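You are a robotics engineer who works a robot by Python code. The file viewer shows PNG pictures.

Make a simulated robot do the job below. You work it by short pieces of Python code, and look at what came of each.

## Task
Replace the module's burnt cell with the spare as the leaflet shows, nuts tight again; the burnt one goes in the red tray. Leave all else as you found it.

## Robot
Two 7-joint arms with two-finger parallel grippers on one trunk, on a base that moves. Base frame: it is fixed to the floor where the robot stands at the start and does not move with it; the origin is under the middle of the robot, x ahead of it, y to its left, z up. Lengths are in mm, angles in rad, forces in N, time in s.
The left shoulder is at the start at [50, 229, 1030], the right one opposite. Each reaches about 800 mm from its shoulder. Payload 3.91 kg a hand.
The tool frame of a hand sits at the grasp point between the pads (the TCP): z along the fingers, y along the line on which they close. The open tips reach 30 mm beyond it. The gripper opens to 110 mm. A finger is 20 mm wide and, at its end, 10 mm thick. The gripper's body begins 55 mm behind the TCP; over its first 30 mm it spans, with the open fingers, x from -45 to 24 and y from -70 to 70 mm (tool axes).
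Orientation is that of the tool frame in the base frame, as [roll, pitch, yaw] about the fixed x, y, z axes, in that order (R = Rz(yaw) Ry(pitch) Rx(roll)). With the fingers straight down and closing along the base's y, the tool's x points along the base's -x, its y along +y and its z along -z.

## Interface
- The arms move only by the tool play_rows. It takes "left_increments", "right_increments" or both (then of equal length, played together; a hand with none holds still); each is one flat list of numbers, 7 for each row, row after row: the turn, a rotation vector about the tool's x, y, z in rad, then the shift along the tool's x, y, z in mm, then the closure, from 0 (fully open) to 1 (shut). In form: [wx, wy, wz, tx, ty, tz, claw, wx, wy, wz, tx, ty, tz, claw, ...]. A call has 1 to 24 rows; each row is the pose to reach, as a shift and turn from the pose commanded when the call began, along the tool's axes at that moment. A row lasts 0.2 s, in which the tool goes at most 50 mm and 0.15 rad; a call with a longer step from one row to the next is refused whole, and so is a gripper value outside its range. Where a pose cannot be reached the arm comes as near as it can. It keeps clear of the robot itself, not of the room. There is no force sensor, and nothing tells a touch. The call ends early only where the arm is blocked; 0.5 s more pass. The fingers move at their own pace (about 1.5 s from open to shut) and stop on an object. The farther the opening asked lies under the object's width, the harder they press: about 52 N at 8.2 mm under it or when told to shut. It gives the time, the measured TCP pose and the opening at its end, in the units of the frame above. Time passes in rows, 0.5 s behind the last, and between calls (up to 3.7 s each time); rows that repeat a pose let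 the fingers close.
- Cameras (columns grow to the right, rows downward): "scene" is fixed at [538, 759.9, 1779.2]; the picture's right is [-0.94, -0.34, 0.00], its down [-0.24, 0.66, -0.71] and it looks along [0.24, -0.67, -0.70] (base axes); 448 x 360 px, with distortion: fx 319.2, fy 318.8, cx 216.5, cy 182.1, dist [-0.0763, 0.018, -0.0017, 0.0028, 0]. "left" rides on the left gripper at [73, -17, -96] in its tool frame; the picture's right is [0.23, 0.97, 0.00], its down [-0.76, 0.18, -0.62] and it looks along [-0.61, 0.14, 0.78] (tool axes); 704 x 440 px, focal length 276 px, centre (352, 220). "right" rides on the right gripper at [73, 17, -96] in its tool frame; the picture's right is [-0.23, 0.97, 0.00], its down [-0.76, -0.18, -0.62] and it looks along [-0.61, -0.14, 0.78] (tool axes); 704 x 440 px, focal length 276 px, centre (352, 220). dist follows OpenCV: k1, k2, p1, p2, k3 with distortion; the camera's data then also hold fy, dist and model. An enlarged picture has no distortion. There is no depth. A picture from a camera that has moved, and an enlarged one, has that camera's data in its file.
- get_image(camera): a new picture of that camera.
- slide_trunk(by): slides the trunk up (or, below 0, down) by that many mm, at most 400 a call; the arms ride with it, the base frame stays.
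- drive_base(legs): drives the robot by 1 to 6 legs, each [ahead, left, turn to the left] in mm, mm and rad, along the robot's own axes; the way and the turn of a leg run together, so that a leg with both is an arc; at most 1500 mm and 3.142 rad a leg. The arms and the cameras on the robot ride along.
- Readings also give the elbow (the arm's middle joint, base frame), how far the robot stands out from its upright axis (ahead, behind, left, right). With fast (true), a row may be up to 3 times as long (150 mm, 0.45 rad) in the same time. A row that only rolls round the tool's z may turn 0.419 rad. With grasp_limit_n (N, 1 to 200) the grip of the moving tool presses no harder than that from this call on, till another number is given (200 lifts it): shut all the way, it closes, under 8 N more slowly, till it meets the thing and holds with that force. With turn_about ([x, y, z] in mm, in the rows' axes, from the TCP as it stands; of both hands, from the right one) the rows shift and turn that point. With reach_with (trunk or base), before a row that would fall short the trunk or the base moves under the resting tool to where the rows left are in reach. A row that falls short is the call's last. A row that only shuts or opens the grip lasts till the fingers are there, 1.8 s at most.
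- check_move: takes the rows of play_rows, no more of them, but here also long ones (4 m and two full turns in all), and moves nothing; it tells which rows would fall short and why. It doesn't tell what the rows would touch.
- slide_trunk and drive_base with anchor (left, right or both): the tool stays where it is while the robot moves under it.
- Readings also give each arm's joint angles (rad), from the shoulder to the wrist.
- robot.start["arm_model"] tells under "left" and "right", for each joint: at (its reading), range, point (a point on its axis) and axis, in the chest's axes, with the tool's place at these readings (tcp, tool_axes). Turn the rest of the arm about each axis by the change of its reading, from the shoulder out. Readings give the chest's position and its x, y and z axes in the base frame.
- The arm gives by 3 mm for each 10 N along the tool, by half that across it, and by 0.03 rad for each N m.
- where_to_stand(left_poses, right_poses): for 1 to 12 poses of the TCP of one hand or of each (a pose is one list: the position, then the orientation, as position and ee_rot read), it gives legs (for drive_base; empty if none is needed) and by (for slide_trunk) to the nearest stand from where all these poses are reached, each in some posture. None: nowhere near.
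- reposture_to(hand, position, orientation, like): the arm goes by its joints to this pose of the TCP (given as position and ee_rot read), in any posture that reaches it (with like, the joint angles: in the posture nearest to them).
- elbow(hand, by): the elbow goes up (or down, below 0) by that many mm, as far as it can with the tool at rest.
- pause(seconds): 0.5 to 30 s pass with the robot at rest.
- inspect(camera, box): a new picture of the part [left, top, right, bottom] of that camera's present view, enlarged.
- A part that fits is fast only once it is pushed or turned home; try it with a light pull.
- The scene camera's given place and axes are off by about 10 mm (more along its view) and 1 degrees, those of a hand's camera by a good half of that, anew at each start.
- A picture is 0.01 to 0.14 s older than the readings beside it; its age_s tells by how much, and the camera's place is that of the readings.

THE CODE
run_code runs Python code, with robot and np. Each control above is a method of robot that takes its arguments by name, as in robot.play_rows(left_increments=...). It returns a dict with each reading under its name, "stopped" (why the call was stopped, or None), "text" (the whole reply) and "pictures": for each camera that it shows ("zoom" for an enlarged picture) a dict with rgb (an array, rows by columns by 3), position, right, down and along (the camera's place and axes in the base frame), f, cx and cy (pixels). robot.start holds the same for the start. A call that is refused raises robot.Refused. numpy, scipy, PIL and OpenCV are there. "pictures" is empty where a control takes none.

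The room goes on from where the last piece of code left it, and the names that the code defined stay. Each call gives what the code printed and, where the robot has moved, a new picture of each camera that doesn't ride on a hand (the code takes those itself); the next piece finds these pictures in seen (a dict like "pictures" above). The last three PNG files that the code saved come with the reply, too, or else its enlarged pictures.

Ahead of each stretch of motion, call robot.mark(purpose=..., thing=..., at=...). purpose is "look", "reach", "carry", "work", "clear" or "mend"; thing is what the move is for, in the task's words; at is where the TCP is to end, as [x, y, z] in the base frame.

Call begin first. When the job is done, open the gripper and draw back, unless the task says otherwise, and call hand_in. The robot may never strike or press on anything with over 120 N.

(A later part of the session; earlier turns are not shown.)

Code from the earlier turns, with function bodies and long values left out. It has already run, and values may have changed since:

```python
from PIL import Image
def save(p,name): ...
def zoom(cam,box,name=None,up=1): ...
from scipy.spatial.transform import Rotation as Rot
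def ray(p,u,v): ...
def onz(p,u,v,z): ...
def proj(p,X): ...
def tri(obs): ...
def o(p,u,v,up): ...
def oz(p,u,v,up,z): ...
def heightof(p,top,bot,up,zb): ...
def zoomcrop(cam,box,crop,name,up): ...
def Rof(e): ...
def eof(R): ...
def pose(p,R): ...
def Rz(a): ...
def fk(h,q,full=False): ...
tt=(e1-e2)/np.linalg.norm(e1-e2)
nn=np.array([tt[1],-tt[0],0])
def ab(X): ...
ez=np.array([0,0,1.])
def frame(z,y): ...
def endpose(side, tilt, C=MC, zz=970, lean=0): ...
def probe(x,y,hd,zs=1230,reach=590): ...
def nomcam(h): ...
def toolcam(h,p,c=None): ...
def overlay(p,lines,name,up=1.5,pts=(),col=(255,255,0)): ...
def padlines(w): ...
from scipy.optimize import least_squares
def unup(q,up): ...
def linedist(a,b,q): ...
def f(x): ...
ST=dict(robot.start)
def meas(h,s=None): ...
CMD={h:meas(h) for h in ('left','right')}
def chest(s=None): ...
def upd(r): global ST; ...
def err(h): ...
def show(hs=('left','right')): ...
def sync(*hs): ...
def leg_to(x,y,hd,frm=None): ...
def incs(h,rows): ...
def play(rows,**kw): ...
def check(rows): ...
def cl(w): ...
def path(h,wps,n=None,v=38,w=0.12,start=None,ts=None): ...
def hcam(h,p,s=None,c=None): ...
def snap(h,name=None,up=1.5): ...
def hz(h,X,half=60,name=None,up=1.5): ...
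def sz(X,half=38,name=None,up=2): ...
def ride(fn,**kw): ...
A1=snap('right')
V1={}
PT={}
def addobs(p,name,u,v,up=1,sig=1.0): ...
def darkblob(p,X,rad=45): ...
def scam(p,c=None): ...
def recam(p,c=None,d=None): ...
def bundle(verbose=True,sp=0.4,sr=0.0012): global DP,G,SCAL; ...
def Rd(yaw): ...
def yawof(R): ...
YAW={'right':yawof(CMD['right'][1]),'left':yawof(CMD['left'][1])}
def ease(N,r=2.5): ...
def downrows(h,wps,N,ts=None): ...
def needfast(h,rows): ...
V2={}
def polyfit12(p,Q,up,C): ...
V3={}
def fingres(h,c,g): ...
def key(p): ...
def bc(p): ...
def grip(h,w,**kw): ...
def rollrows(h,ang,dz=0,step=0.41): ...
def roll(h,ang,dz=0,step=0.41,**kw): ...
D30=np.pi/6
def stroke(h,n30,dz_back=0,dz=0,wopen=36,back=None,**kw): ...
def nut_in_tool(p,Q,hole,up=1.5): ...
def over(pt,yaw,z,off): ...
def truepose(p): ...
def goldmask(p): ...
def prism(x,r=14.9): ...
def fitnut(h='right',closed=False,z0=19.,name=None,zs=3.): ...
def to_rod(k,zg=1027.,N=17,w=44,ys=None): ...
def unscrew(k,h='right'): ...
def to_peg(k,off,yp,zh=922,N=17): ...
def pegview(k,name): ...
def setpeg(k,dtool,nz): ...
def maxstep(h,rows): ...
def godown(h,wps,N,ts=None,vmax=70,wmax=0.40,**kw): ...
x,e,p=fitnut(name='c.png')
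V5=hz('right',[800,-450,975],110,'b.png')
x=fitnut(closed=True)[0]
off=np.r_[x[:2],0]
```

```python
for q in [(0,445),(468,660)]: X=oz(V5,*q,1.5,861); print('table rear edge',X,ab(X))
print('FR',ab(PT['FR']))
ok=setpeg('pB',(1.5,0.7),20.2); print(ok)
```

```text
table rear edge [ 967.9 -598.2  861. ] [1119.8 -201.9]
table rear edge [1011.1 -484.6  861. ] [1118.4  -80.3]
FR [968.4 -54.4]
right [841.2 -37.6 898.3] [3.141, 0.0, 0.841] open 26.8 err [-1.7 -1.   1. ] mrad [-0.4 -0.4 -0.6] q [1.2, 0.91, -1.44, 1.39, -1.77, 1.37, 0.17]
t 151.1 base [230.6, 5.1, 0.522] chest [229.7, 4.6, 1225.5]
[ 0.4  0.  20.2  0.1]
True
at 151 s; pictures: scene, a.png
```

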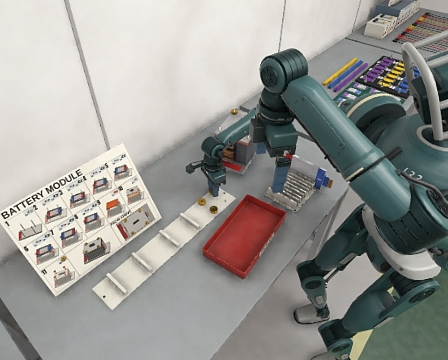

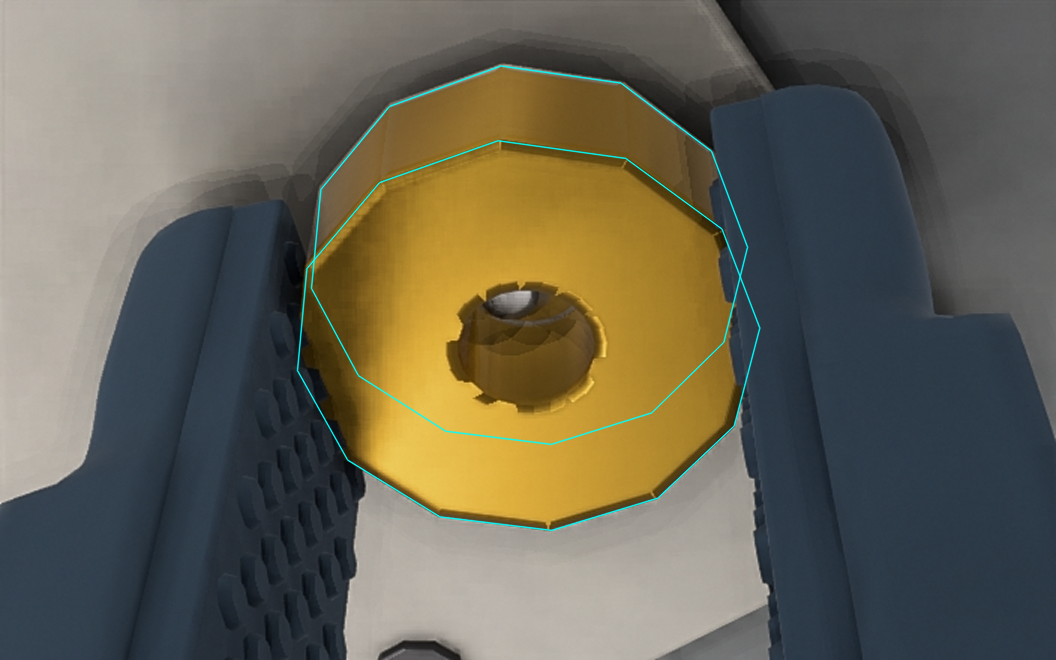

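```python
robot.mark(purpose='clear',thing='near right nut',at=[842,-37,935])
grip('right',42); print(fitnut()[:2])
robot.mark(purpose='reach',thing='far right nut',at=[881,-405,1028])
PT['FRc']=PT['FR']+[0.2,0.8,0]
to_rod('FRc',N=20,ys=-5.85); show(['right']); print(ST['right_elbow'])
x,e,p=fitnut(name='c.png'); print(x,e)
```

```text
(array([ 0.5, -0.1, 19. ,  0.1]), 1.1334493097720293)
right [ 879.9 -404.8 1027.6] [-3.14, 0.0, -2.709] open 43.7 err [-1.3 -0.1  0.6] mrad [-1.4 -0.7 -0.6] q [1.32, 1.48, -1.3, 1.05, -1.6, 1.58, 2.8]
t 156.5 base [230.7, 5.1, 0.522] chest [229.3, 4.0, 1223.0]
[581.0, -411.5, 1213.9]
[-1.2  0.1 18.4  0. ] 1.743604567699808
at 157 s; pictures: scene, c.png
```

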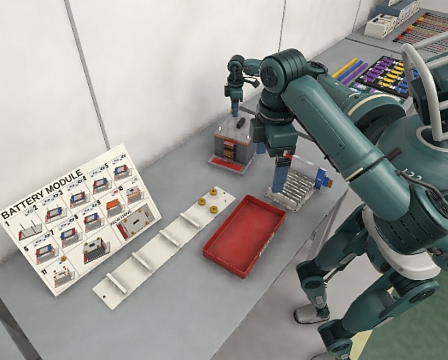

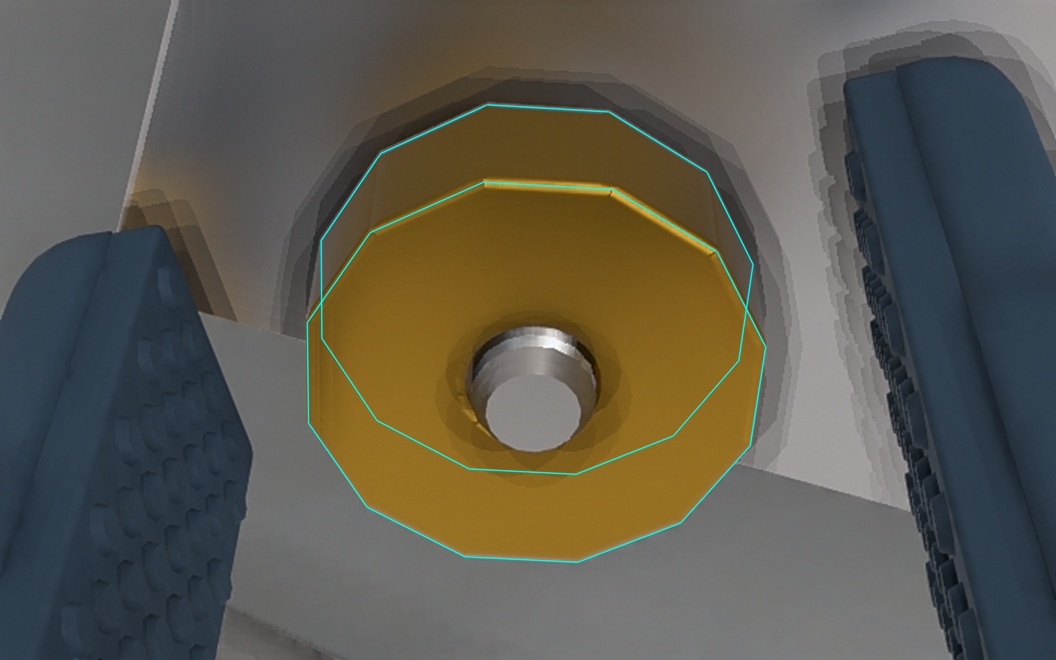

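```python
addobs(p,'FR',534,413,1.5,1)
def unscrew(k,h='right',first=11*D30):
    grip(h,0); print('open',ST[h+'_opening'])
    r=roll(h,first,1.15); print('1',err(h),ST[h+'_opening'],ST[h+'_joint angles'][6])
    if r['stopped']: return
    for i in range(2,8):
        r=stroke(h,11,0 if i<=5 else -2.5,1.15+(2.5 if i>=5 else 0))
        if r['stopped']: return
        if i>=5 and err(h)[0][2]>-0.5: break
    print('strokes',i)
robot.mark(purpose='work',thing='far right nut',at=[881,-405,1036])
unscrew('FR',first=11*D30-0.1); show(['right']); print(ST['right_elbow'],ST['stands out'])
print(fitnut(closed=True,name='a.png')[:2])
```

```text
open 27.9
1 (array([-0.1, -1.5,  1.2]), array([0., 0., 0.])) 26.9 -2.869
t 169.2 z 1029.5 -> 1031.2 open 28.6 28.6 err [ 0.3 -0.9  1.3] [-0.1 -0.1  1.9] rot [-2.7 -0.5  2.8] q7 2.901 -2.862
t 177.8 z 1031.5 -> 1032.5 open 28.5 28.2 err [0.6 1.6 2.2] [ 0.3 -0.8  2. ] rot [ 1.2 -2.3  2.8] q7 2.896 -2.866
t 186.2 z 1032.4 -> 1033.5 open 26.9 26.9 err [-1.  -0.3  1.9] [-1.3 -0.3  1.9] rot [1.7 5.8 6.8] q7 2.896 -2.873
t 194.3 z 1032.3 -> 1037.3 open 28.5 28.4 err [-0.6  0.   0.7] [-0.8  0.1  2. ] rot [2.1 2.6 4.8] q7 2.897 -2.869
strokes 5
right [ 880.4 -404.6 1037.3] [3.14, -0.003, 2.956] open 28.4 err [-0.8  0.1  2. ] mrad [2.1 2.6 4.8] q [1.15, 1.47, -1.08, 1.04, -1.64, 1.62, -2.87]
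t 194.3 base [230.7, 5.1, 0.522] chest [229.8, 3.9, 1225.9]
[580.1, -410.9, 1214.5] [497.0, 295.0, 322.0, 738.0]
(array([-1. ,  0. , 19.8,  0.4]), 0.4822633582123212)
at 194 s; pictures: scene, a.png
```

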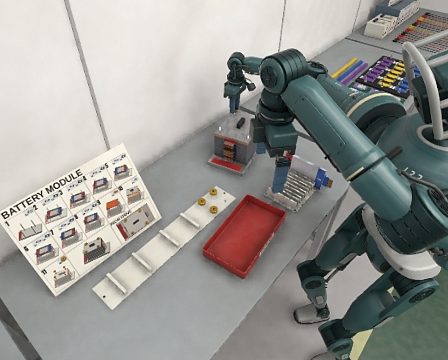

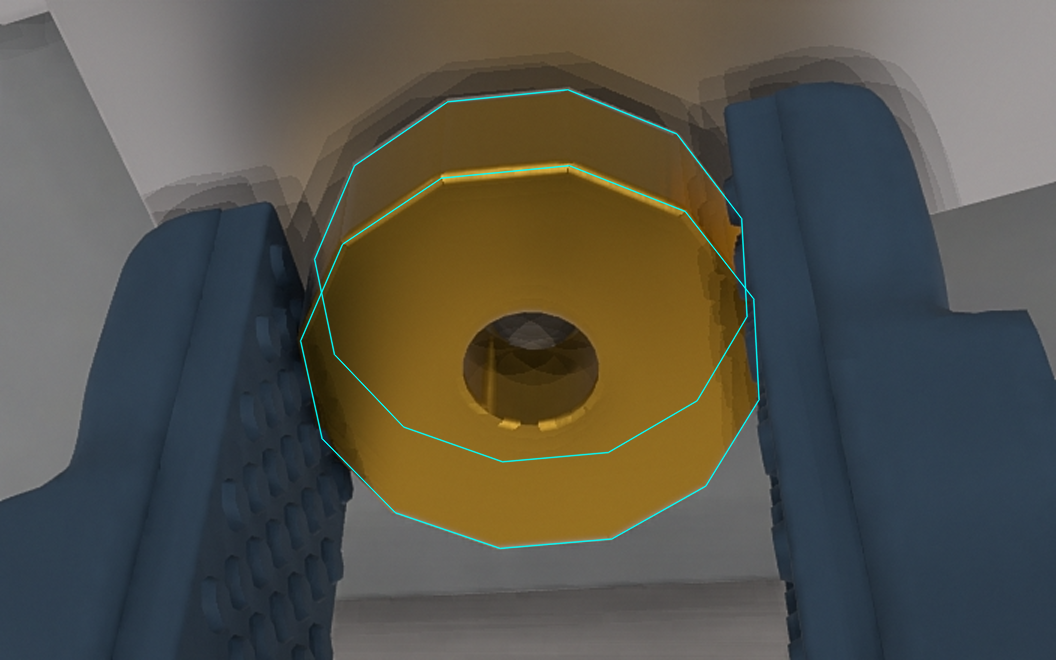

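```python
x=fitnut(closed=True)[0]; off=np.r_[x[:2],0]; NZ=x[2]
robot.mark(purpose='carry',thing='far right nut',at=[786,-16,899])
PT['pAc']=PT['pA']+[0.7,1.0,0]
to_peg('pAc',off,-1.4,N=18); show(['right']); print(ST['right_elbow'])
Pv=pegview('pA','a.png'); print(fitnut(closed=True)[:2])
snap('right','b.png')
```

```text
right [785.3 -14.6 923.1] [-3.139, -0.001, 1.741] open 28.4 err [-1.  -0.9  1.1] mrad [ 0.5  2.7 -0.6] q [1.07, 0.93, -1.24, 1.65, -1.87, 1.52, -0.54]
t 198.2 base [230.6, 5.2, 0.522] chest [229.7, 3.8, 1225.3]
[658.3, -285.8, 1135.4]
peg in tool by readings [-1.2  0.5 51. ]
(array([-1. ,  0. , 19.7,  0.4]), 0.49598973023356074)
at 198 s; pictures: scene, a.png, b.png
```

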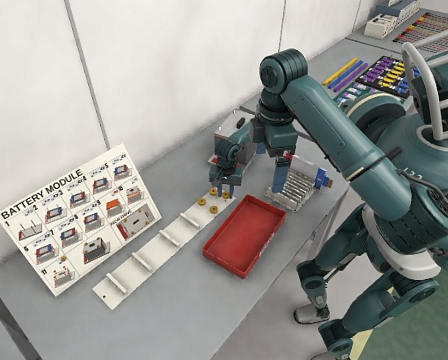

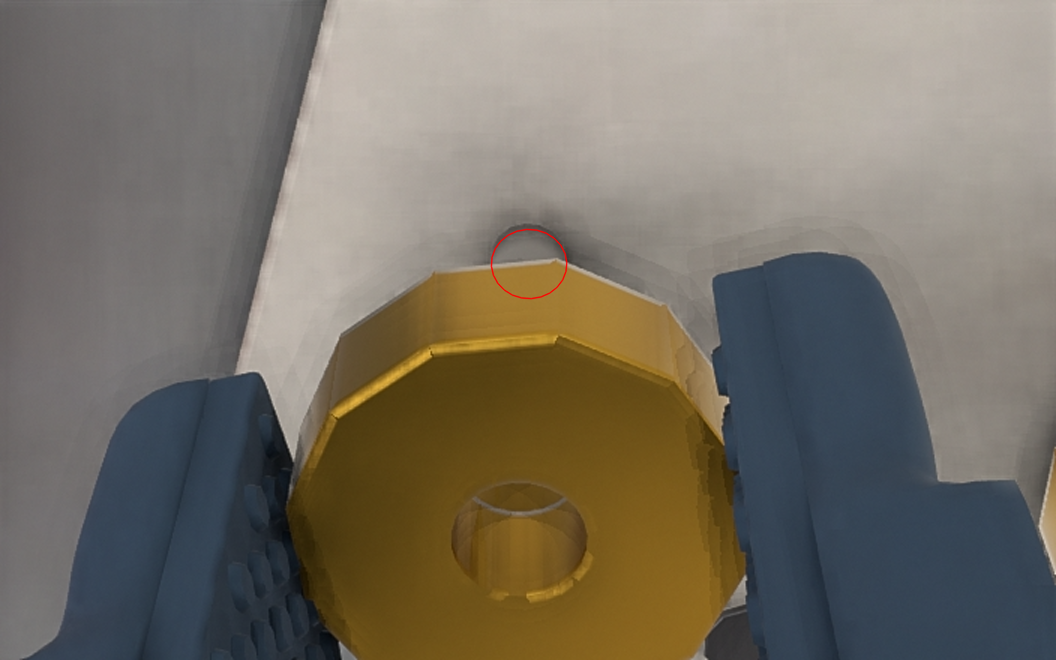

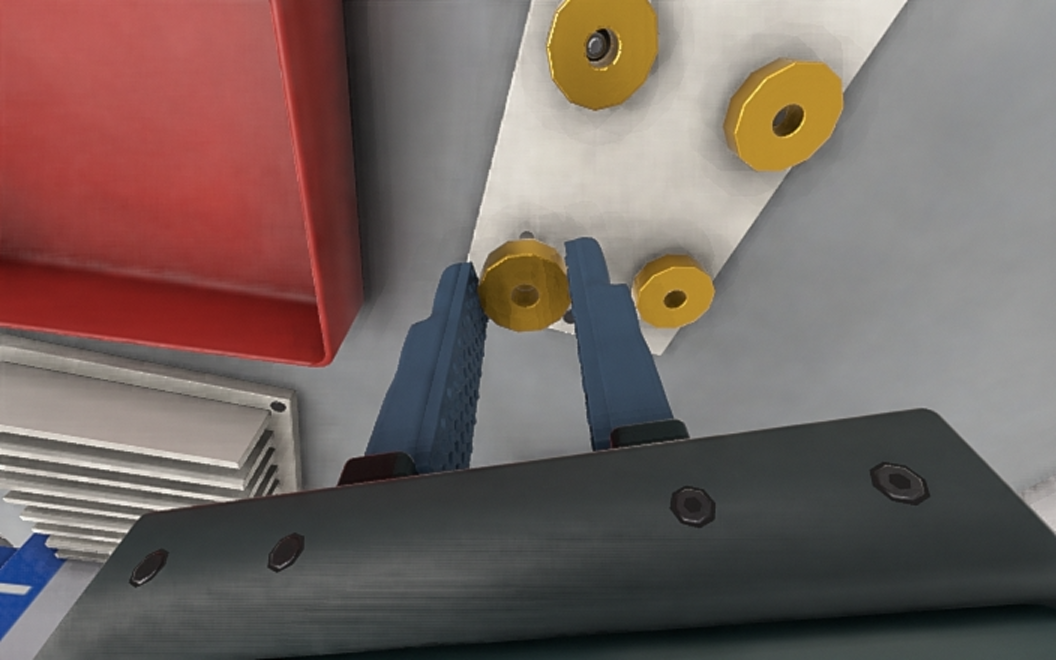

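```python
ok=setpeg('pA',(0,0.3),19.8); print(ok)
bundle()
RODS=['NL','FL','FR','NR']; SG={'NL':(-1,1),'FL':(1,1),'FR':(1,-1),'NR':(-1,-1)}
def fitmod():
    f=lambda x:np.concatenate([(x[:2]+Rz(x[2])[:2,:2]@(np.array(SG[k])*x[3:5])-PT[k][:2]) for k in RODS])
    s=least_squares(f,[828,-328,-0.12,62,70]); return s.x,s.fun
x,e=fitmod(); print(np.round(x,4).tolist(),e)
MC=np.r_[x[:2],0]; TH=x[2]; RM=Rz(TH); ex,ey=RM[:,0],RM[:,1]
def M(a,b,z): return MC+ex*a+ey*b+ez*z
def toM(X): return RM.T@(np.array(X)-MC)
print('plate corners',toM(PT['cNL']),toM(PT['cFL']))
p=bc(V2['h']); print([toM(q) for q in heightof(p,(248,187),(180,115),1.5,994)])
for z in (1014,1018): print(z,[toM(oz(p,*q,1.5,z)) for q in [(248,187),(400,10),(820,455),(663,593)]])
p=bc(V3['full']); print([toM(q) for q in heightof(p,(48,94),(83,55),1.5,994)][::-1])
p=bc(V1['mod']); print([toM(q) for q in heightof(p,(623,391),(652,360),1.5,994)])
```

```text
right [785.8 -15.3 898.9] [-3.141, -0.001, 1.741] open 28.4 err [-0.8 -1.7  1.5] mrad [ 0.9  0.8 -0.6] q [1.03, 0.91, -1.25, 1.61, -1.89, 1.47, -0.56]
t 199.8 base [230.6, 5.1, 0.522] chest [229.7, 3.7, 1225.3]
[-0.9  0.1 19.6  0.4]
True
L [-6.4644  0.7205  9.7341  0.0121 -0.0022  0.003 ] 
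R [-2.8398  0.4452  7.4431  0.0005 -0.0032 -0.0007] +- [0.2942 0.1756 1.0482 0.0008 0.0011 0.001 ] 
G [ 0.9793 -0.803  -0.2061] S [  3.9348 -12.1645 -18.1015   0.0003  -0.0007   0.006 ] cost 68.40792977028728 93
FL [ 897.8 -266.  1011.7] [0.5 0.3 1.1]
FR [ 880.8 -404.3 1011.9] [0.4 0.4 1.2]
NL [ 775.  -251.  1011.7] [0.2 0.2 1.1]
NR [ 758.2 -390.3 1010.8] [0.4 0.3 1.2]
board [803.4 -54.2 865.1] [0.3 0.3 1.1]
cFL [ 912.3 -239.7  994.2] [0.6 0.3 1.2]
cNL [ 767.8 -222.1  994.1] [0.2 0.3 1.1]
pA [785.9 -15.5 872.3] [0.4 0.4 1.3]
pB [841.9 -36.8 872.4] [0.3 0.3 1.1]
pC [808.7  45.5 872.5] [0.4 0.3 1.1]
pD [864.7  24.  872.2] [0.4 0.4 1.2]
rackFL [ 651.  -101.5  869.2] [0.3 0.3 1.1]
rackFR [ 565.  -329.8  868.4] [0.4 0.3 1.2]
rackNL [531.1 -56.3 870.4] [0.6 0.5 1.6]
rackNR [ 444.2 -284.7  870.2] [0.8 0.4 1.6]
[827.9521, -327.9333, -0.1195, 61.8088, 69.9157] [-0.1 -0.1 -0.2  0.1  0.1 -0.4  0.1  0.4]
plate corners [-72.4  97.9 994.1] [ 73.2  97.7 994.2]
[array([ -7.4,  26.9, 994. ]), array([  -7.4,   26.9, 1015.1])]
1014 [array([  -7.4,   26.4, 1014. ]), array([   7.8,   27.2, 1014. ]), array([   7.6,  -28.3, 1014. ]), array([  -7.6,  -28.4, 1014. ])]
1018 [array([  -7.4,   28.1, 1018. ]), array([   7.6,   28.9, 1018. ]), array([   7.4,  -25.5, 1018. ]), array([  -7.6,  -25.6, 1018. ])]
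[array([  12.1,  -28.9, 1010. ]), array([ 10.1, -34.9, 994. ])]
[array([ -5.8,  26.8, 994. ]), array([  -5.5,   27.3, 1016.1])]
at 200 s; pictures: scene, a.png
```

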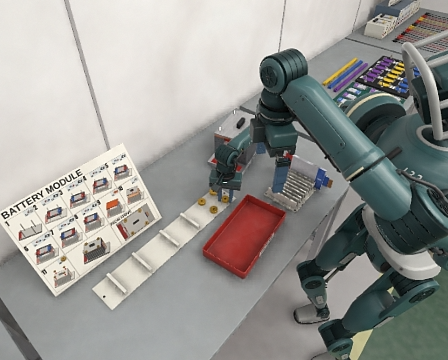

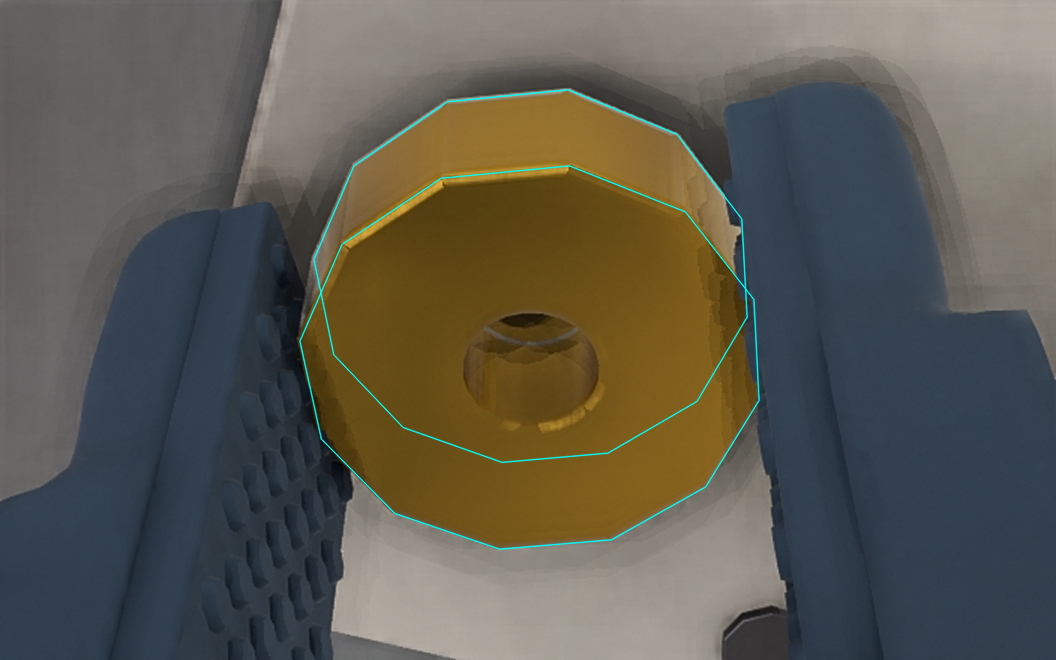

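```python
robot.mark(purpose='clear',thing='far right nut',at=[786,-16,935])
grip('right',42); print(fitnut()[:2])
BIAS={'right':np.array([-0.6,-0.8,1.1]),'left':np.zeros(3)}
yh=TH-np.pi/2; y=YAW['right']; p0=CMD['right'][0]; T=M(0,0,1027.3)-BIAS['right']
robot.mark(purpose='reach',thing='top plate',at=[828,-328,1027])
godown('right',[(p0+[0,0,35],y,42),(np.array([800,-150,1070.]),y-0.15,40),(T+[0,0,40],yh,36),(T,yh,34)],16,[2,4.5,4.5,2.5]); show(['right'])
H0=snap('right','a.png'); H1=hz('right',M(0,0,1010),80,'b.png')
X,R=meas('right'); print(R.T@(M(0,0,1015)-X))
```

```text
(array([-0.7,  0. , 20.1, -0.1]), 1.3729578969404073)
right [ 827.2 -328.5 1028.6] [-3.141, -0.001, 1.454] open 33.3 err [-1.4 -1.4  2.4] mrad [1.1 0.5 2.8] q [1.06, 1.62, -1.1, 1.52, -1.55, 1.53, -1.02]
t 204.5 base [230.6, 5.1, 0.522] chest [229.6, 3.8, 1225.3]
[ 0.6  0.7 13.6]
at 205 s; pictures: scene, a.png, b.png
```

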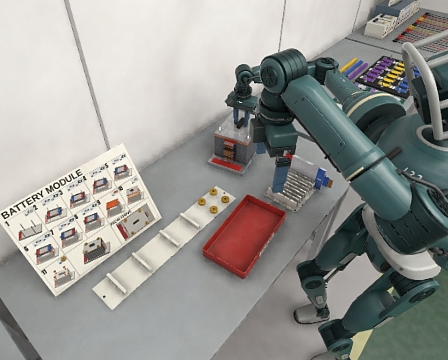

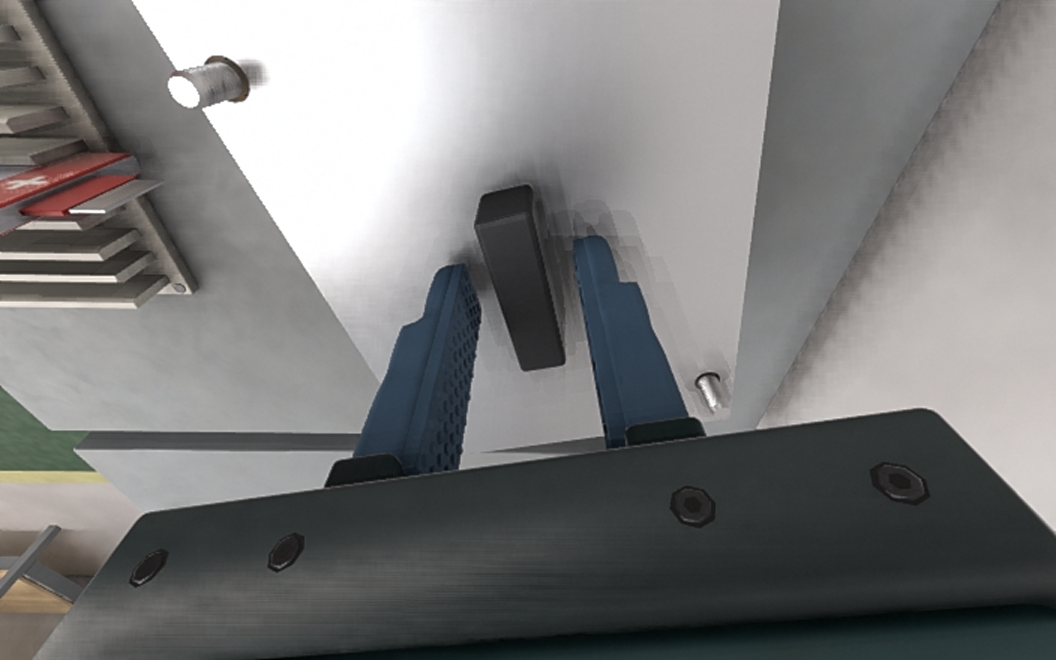

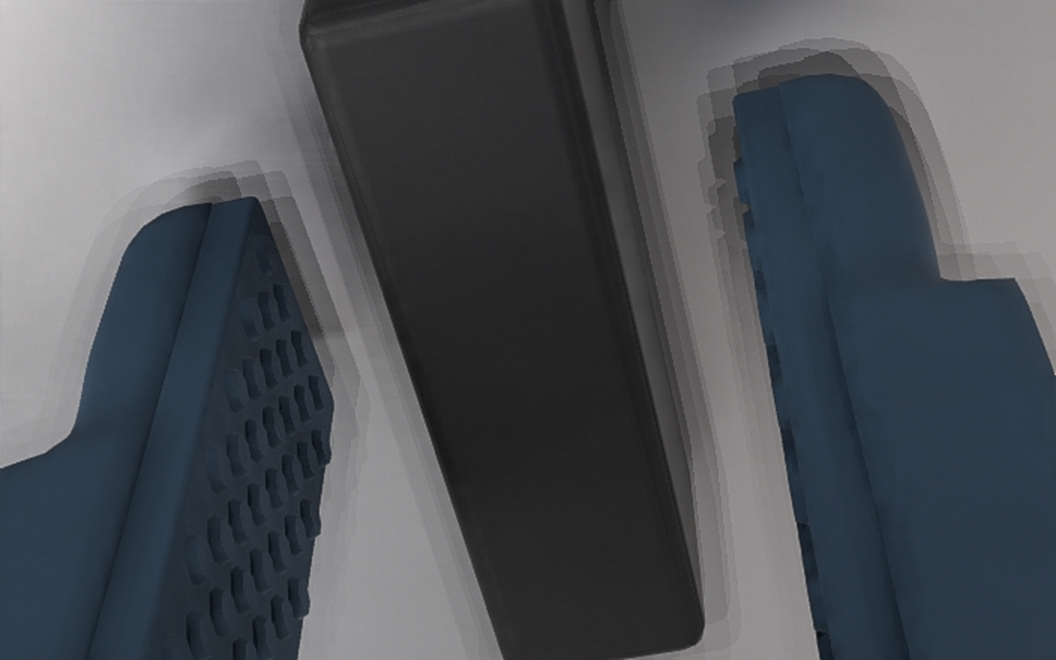

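```python
godown('right',[(CMD['right'][0]+[0.5,0.5,-1],YAW['right'],24)],1)
grip('right',0); show(['right'])
PL0=dict(cmd=CMD['right'][0].copy(),meas=meas('right'),yaw=YAW['right'])
PL0['NL']=hz('right',M(-62,70,1000),59,'a.png'); PL0['FR']=hz('right',M(62,-70,1000),59,'b.png')
robot.mark(purpose='carry',thing='top plate',at=[948,-56,901])
godown('right',[(CMD['right'][0]+[0,0,32],YAW['right'],0)],7); show(['right'])
PL1=hz('right',M(-62,70,1020),59); snap('right','c.png')
```

```text
right [ 827.8 -327.6 1026.8] [3.14, -0.001, 1.452] open 15.4 err [-1.3 -1.   1.6] mrad [ 0.8 -1.7  0.8] q [1.06, 1.61, -1.1, 1.52, -1.55, 1.52, -1.02]
t 205.7 base [230.6, 5.1, 0.522] chest [229.6, 3.7, 1225.3]
right [ 828.  -327.8 1058.6] [-3.141, -0.001, 1.454] open 15.4 err [-1.1 -1.2  1.4] mrad [1.1 0.5 2.8] q [1.1, 1.61, -1.04, 1.52, -1.56, 1.63, -1.02]
t 208.0 base [230.6, 5.1, 0.522] chest [230.2, 3.4, 1225.3]
at 208 s; pictures: scene, a.png, b.png, c.png
```

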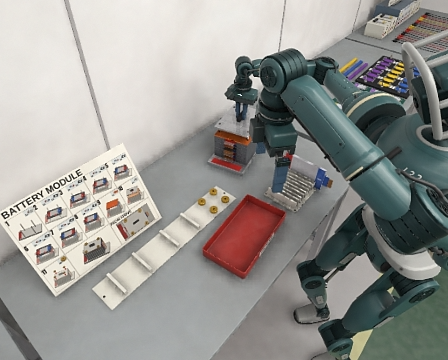

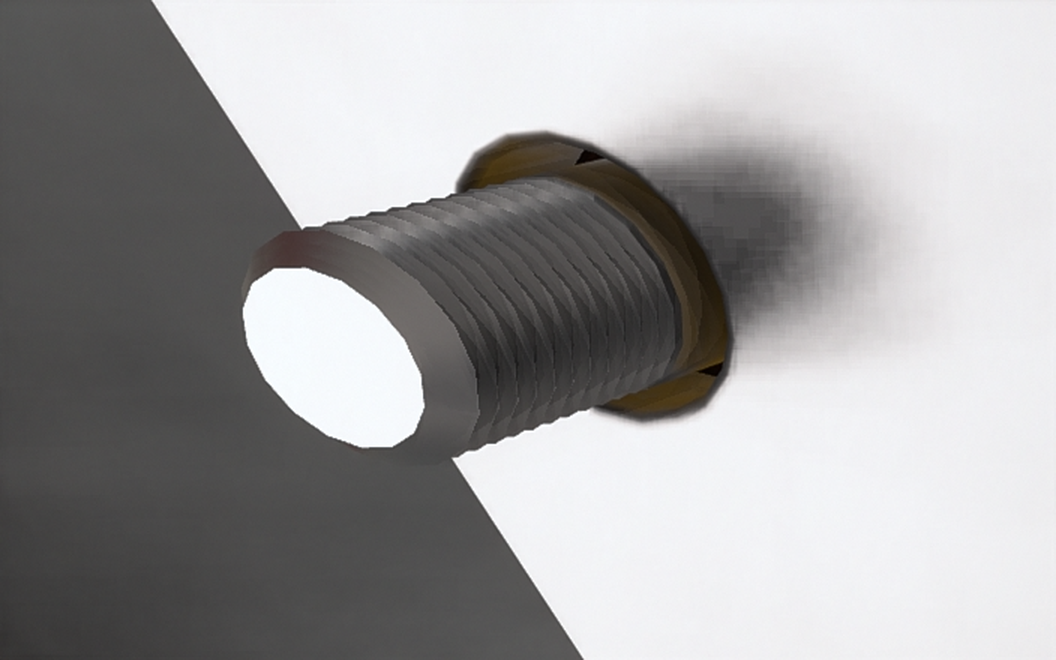

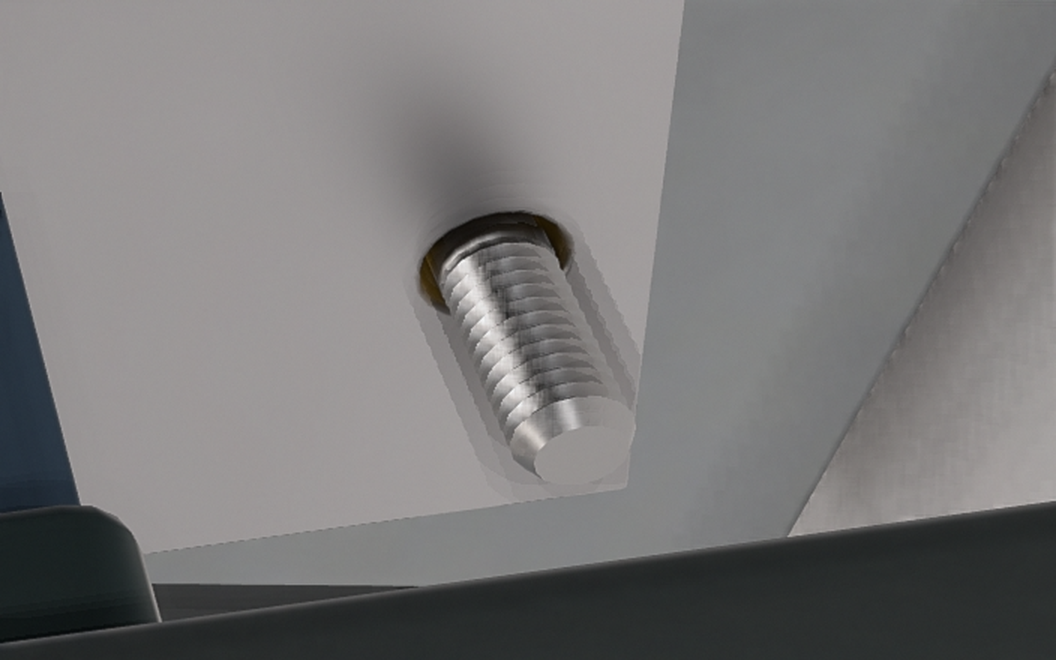

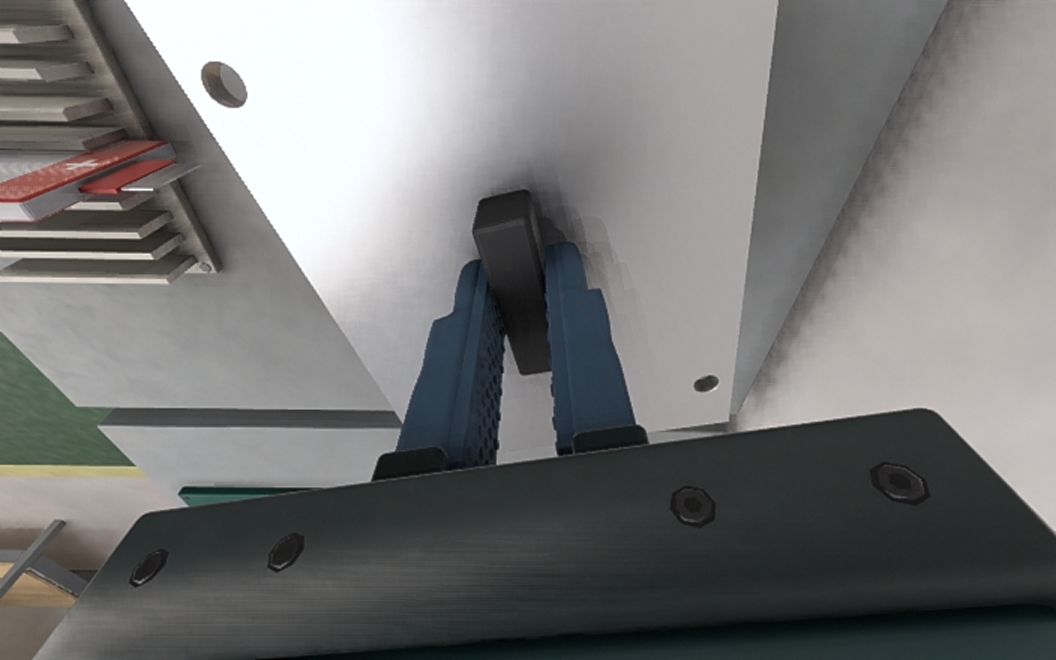

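```python
def AB(a,b,z): return nn*a+tt*b+ez*z
pd=PT['pB']-PT['pA']+PT['pD']-PT['pC']; pl=PT['pC']-PT['pA']+PT['pD']-PT['pB']
TB=(np.arctan2(pd[1],pd[0])+np.arctan2(pl[1],pl[0])-np.pi/2)/2; print('board yaw',TB)
T=AB(905,300,900.0)-BIAS['right']*[1,1,1.3]; yt=TB-np.pi/2; print(T,toM(T))
p0=CMD['right'][0]; y=YAW['right']
wps=[(p0+0.45*(T-p0)*[1,1,0]+[0,0,8],(y+yt)/2,0),(np.r_[T[:2]-tt[:2]*12,1020],yt,0),(T+[0,0,25],yt,0),(T+[0,0,4],yt,0)]
rows,_=downrows('right',wps,18,[4,4.5,3.5,2]); print(check({'right':rows})); print(np.array([toM(r[0]) for r in rows]))
```

```text
board yaw -0.3611274877928421
[952.6 -51.7 898.6] [ 90.8 289.1 898.6]
every row is in reach
[[   2.7    7.3 1058.2]
 [   8.2   24.7 1060.8]
 [  16.8   52.5 1063.4]
 [  26.    81.7 1064.8]
 [  35.1  111.  1065.2]
 [  44.5  140.8 1064.9]
 [  55.7  175.9 1060.8]
 [  67.5  213.1 1052.7]
 [  78.1  246.4 1041.7]
 [  85.5  270.  1028.9]
 [  88.2  279.2 1014.4]
 [  89.4  283.7  989.6]
 [  90.3  287.   959.4]
 [  90.7  288.8  933. ]
 [  90.8  289.1  917.7]
 [  90.8  289.1  907.6]
 [  90.8  289.1  903.5]
 [  90.8  289.1  902.6]]
at 208 s; pictures: scene
```

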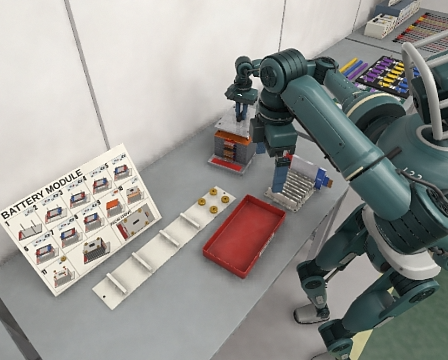

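```python
wps[-1]=(T+[0,0,0],yt,0)
godown('right',wps,19,[4,4.5,3.5,3]); show(['right']); print(ST['right_elbow'])
PL2=snap('right','a.png'); sz([930,-100,880],60,'b.png')
```

```text
right [951.7 -53.  899.8] [3.141, 0.002, 1.204] open 15.4 err [-0.9 -1.3  1.2] mrad [-2.1  0.2 -5.7] q [1.22, 0.59, -1.19, 0.62, -1.89, 1.44, -0.69]
t 212.0 base [230.6, 5.1, 0.522] chest [229.3, 3.9, 1225.7]
[685.0, -181.8, 1135.9]
at 212 s; pictures: scene, a.png, b.png
```

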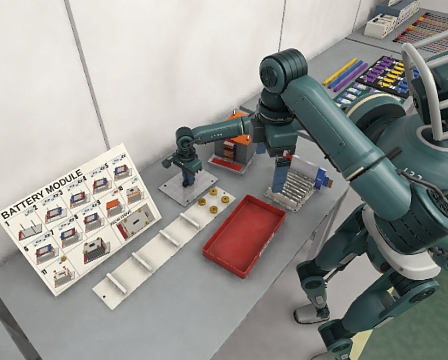

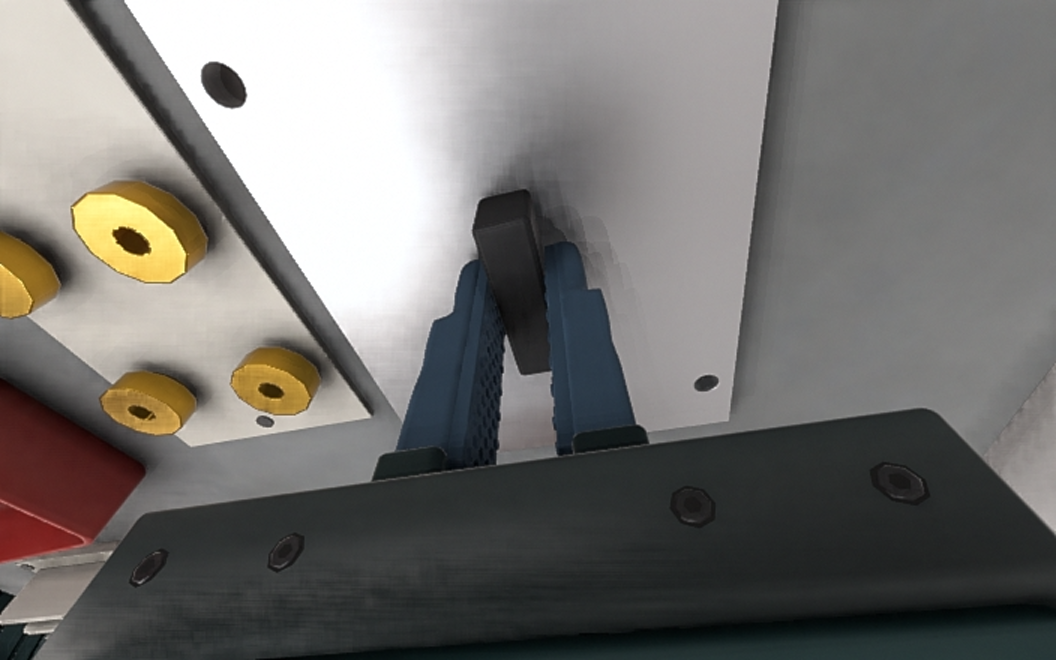

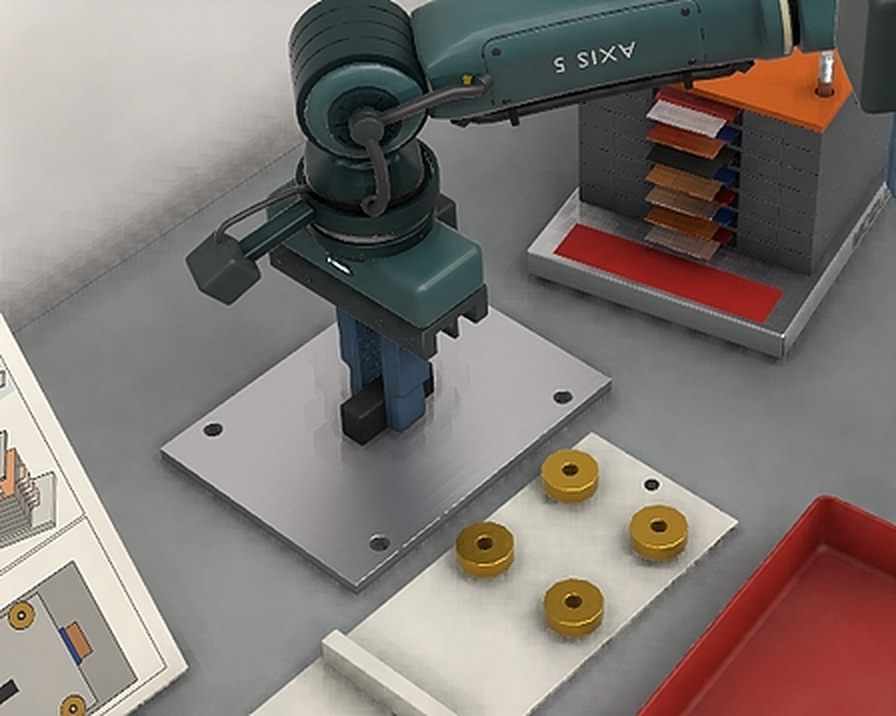

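```python
PLT=dict(cmd=CMD['right'][0].copy(),meas=meas('right'),yaw=YAW['right'])
hb=hz('right',meas('right')[0]+meas('right')[1]@[70,-62,33],59)
robot.mark(purpose='clear',thing='top plate',at=[952,-53,940])
grip('right',36)
ha=hcam('right',zoom('right',[(0-hb['cx'])/hb['f']*275.9+352,(0-hb['cy'])/hb['f']*275.9+220,(704-hb['cx'])/hb['f']*275.9+352,(440-hb['cy'])/hb['f']*275.9+220]))
print('hole before/after',darkblob(hb,meas('right')[0]+meas('right')[1]@[70,-62,33],90),darkblob(ha,meas('right')[0]+meas('right')[1]@[70,-62,33],90))
Image.fromarray(np.hstack([hb['rgb'],ha['rgb']])).save('a.png')
YR=TH+np.pi/2-2*np.pi
p0=CMD['right'][0]; y=YAW['right']; T=M(0,-112,1062)
robot.mark(purpose='reach',thing='upper two cell frames, right end',at=list(M(0,-108,987)))
godown('right',[(p0+[0,0,45],y,36),(np.array([895,-165,1075.]),y-1.0,50),(T+[0,20,12],YR+0.3,64),(T,YR,64)],18,[2.5,5,7,1.5]); show(['right']); print(ST['right_elbow'])
E0=snap('right','b.png'); E1=hz('right',M(0,-105,960),130,'c.png')
```

```text
hole before/after None None
right [ 814.6 -441.1 1063.9] [3.14, 0.005, -1.69] open 63.7 err [ 0.  -2.   1.9] mrad [5.2 1.  0.3] q [1.03, 1.75, -1.07, 1.31, -1.47, 1.57, 1.79]
t 217.3 base [230.6, 5.1, 0.522] chest [228.9, 4.0, 1225.6]
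[516.7, -451.8, 1251.6]
at 217 s; pictures: scene, a.png, b.png, c.png
```

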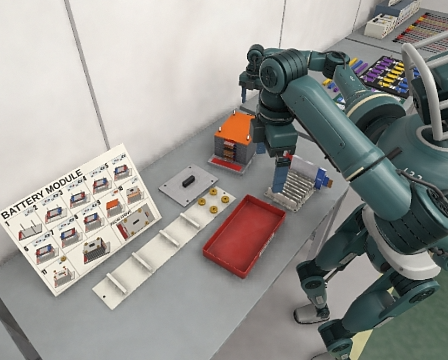

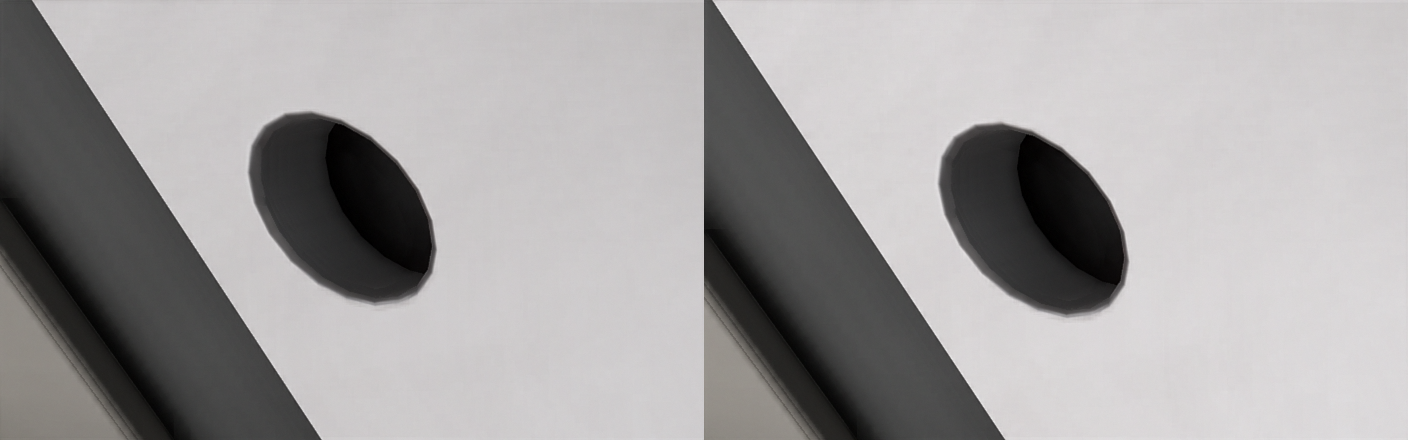

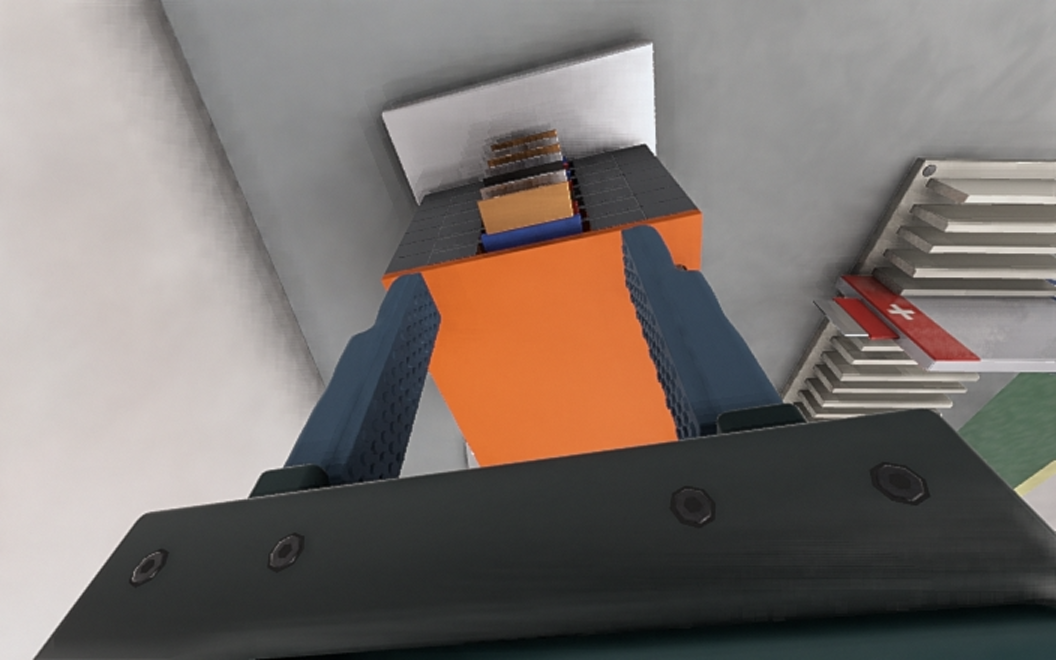

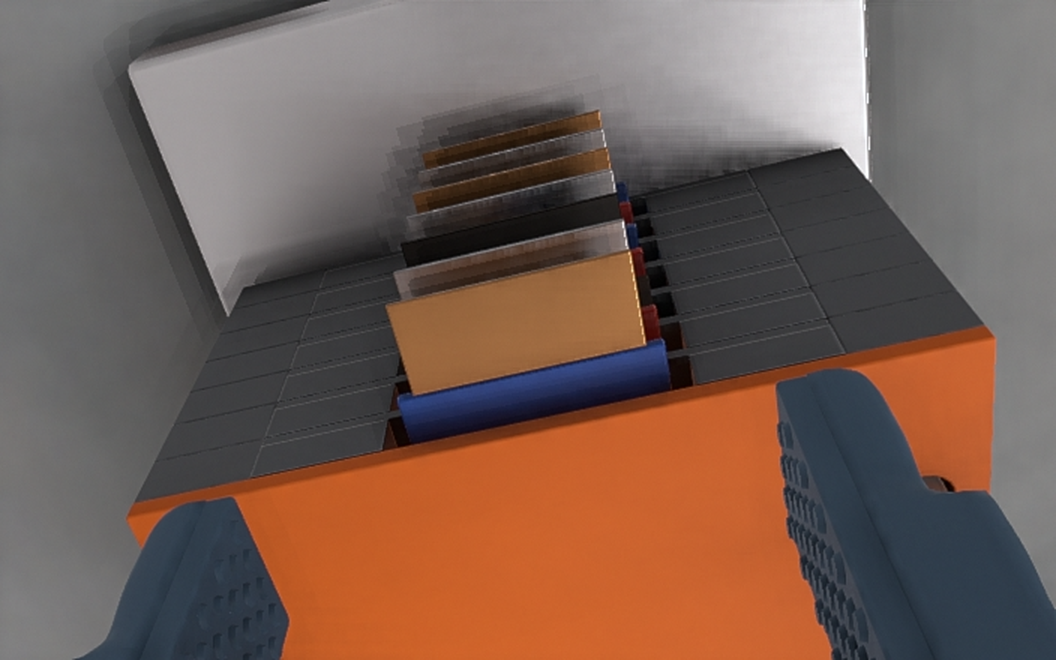

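```python
def onplane(p,u,v,up,n,P0):
    oo,d=ray(*o(p,u,v,up)); return oo+d*((P0-oo)@n)/(d@n)
print('pad corners z=988',[toM(oz(E1,*q,1.5,988)) for q in [(996,337),(128,518)]])
for nm,q in dict(padbot=(986,326),botN=(841,148),botF=(245,288),notchN=(693,385),notchF=(383,450),railN=(845,352),railF=(253,476),n7lo=(690,357),n6=(682,322),n5=(672,291),n4=(664,263),n3=(657,239)).items():
    print(nm,toM(onplane(E1,*q,1.5,ey,M(0,-98,0))))
for a,b in [((630,251),(569,297)),((386,303),(504,514)),((624,219),(602,238)),((617,194),(629,187)),((611,170),(655,142)),((608,148),(678,101)),((604,128),(698,67)),((599,110),(715,32))]:
    X,e=tri([o(E1,*a,1.5),o(bc(V5),*b,1.5)]); print('tab',toM(X),np.round(e,1))
for z in (976,977,978): print(z,'seal7',[toM(oz(E1,*q,1.5,z)) for q in [(665,345),(399,402),(646,345),(411,394),(630,251),(386,303)]])
print('base corners',[toM(oz(E0,*q,1.5,879)) for q in [(653,43),(383,113)]])
SP=hz('right',[590,-235,940],100,'a.png')
```

```text
pad corners z=988 [array([-72.3, -99.2, 988. ]), array([ 71.9, -99.4, 988. ])]
padbot [-72.9 -98.  981.3]
botN [-72.5 -98.  879.7]
botF [ 73.2 -98.  878.8]
notchN [-26.2 -98.  980.3]
notchF [ 27.4 -98.  980.1]
railN [-51.1 -98.  980. ]
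railF [ 51.3 -98.  979.5]
n7lo [-27.  -98.  969.7]
n6 [-27.3 -98.  954.8]
n5 [-27.1 -98.  939.7]
n4 [-27.  -98.  924.6]
n3 [-27.  -98.  910.2]
tab [ -20.1 -120.7  975.3] [0.4 0.4]
tab [  20.  -121.1  975.5] [0. 0.]
tab [ -20.1 -120.8  960.6] [0.2 0.2]
tab [ -20.  -120.7  946.2] [0.4 0.4]
tab [ -19.9 -120.6  931.5] [0.4 0.4]
tab [ -20.1 -120.6  917.1] [0.3 0.3]
tab [ -20.1 -120.6  903.1] [0.1 0.1]
tab [ -20.  -120.8  888.1] [0.3 0.3]
976 seal7 [array([ -22.9, -104. ,  976. ]), array([  23. , -104.2,  976. ]), array([ -19.8, -104.7,  976. ]), array([  20.6, -105.1,  976. ]), array([ -19.9, -120.6,  976. ]), array([  19.9, -121.3,  976. ])]
977 seal7 [array([ -22.9, -104.5,  977. ]), array([  22.8, -104.6,  977. ]), array([ -19.8, -105.2,  977. ]), array([  20.3, -105.6,  977. ]), array([ -19.8, -121. ,  977. ]), array([  19.7, -121.7,  977. ])]
978 seal7 [array([ -22.8, -104.9,  978. ]), array([  22.5, -105.1,  978. ]), array([ -19.8, -105.6,  978. ]), array([  20.1, -106. ,  978. ]), array([ -19.8, -121.4,  978. ]), array([  19.5, -122. ,  978. ])]
base corners [array([ -79.3, -149.2,  879. ]), array([  78.8, -150.6,  879. ])]
at 217 s; pictures: a.png
```

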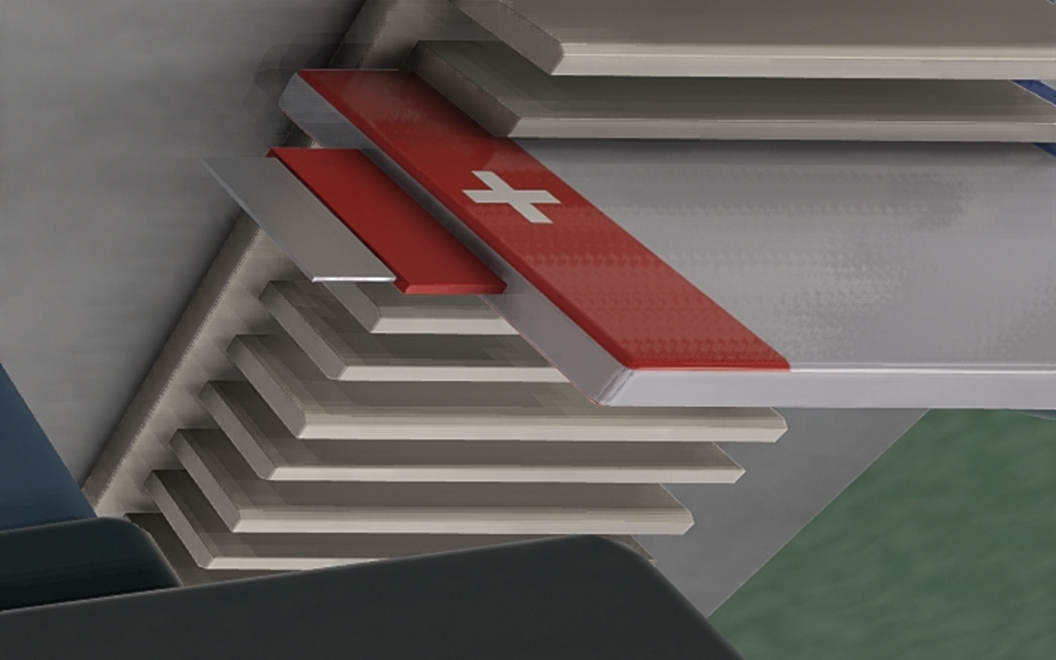

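```python
Z=zoom('scene',[280,150,448,340],'a.png',2)
Zc=scam(zoom('scene',[300,200,448,360]))
print('edge',[ab(oz(Zc,*q,2,861)) for q in [(0,478),(385,0)]], 'foot',ab(oz(Zc,247,295,2,0)))
print('edge from hand cam',[ab(oz(bc(A1),*q,1.5,861)) for q in [(740,0),(985,318)]],[ab(oz(E0,*q,1.5,861)) for q in [(985,372),(945,410)]])
def poseB(s,z,y=108): 
    return pose(M(0,s*y,z),Rd(TH-s*np.pi/2))
for dx in (0,-15,-30):
    sh=nn*dx
    L=[list(np.array(poseB(1,z))+np.r_[sh,0,0,0]) for z in (972,1060)]; Rr=[list(np.array(poseB(-1,z))+np.r_[sh,0,0,0]) for z in (972,1060)]
    r=robot.where_to_stand(left_poses=[[float(v) for v in q] for q in L],right_poses=[[float(v) for v in q] for q in Rr]); print(dx,r['legs'],r['by'])
```

```text
edge [array([413.6, 551.7]), array([416.9, -21.9])] foot [ 482.3 -227.4]
edge from hand cam [array([420.8, 290.6]), array([ 410.4, 1024.7])] [array([459.4,  93.1]), array([461. , 150.6])]
0 None None
-15 None None
-30 None None
at 217 s; pictures: scene, a.png
```

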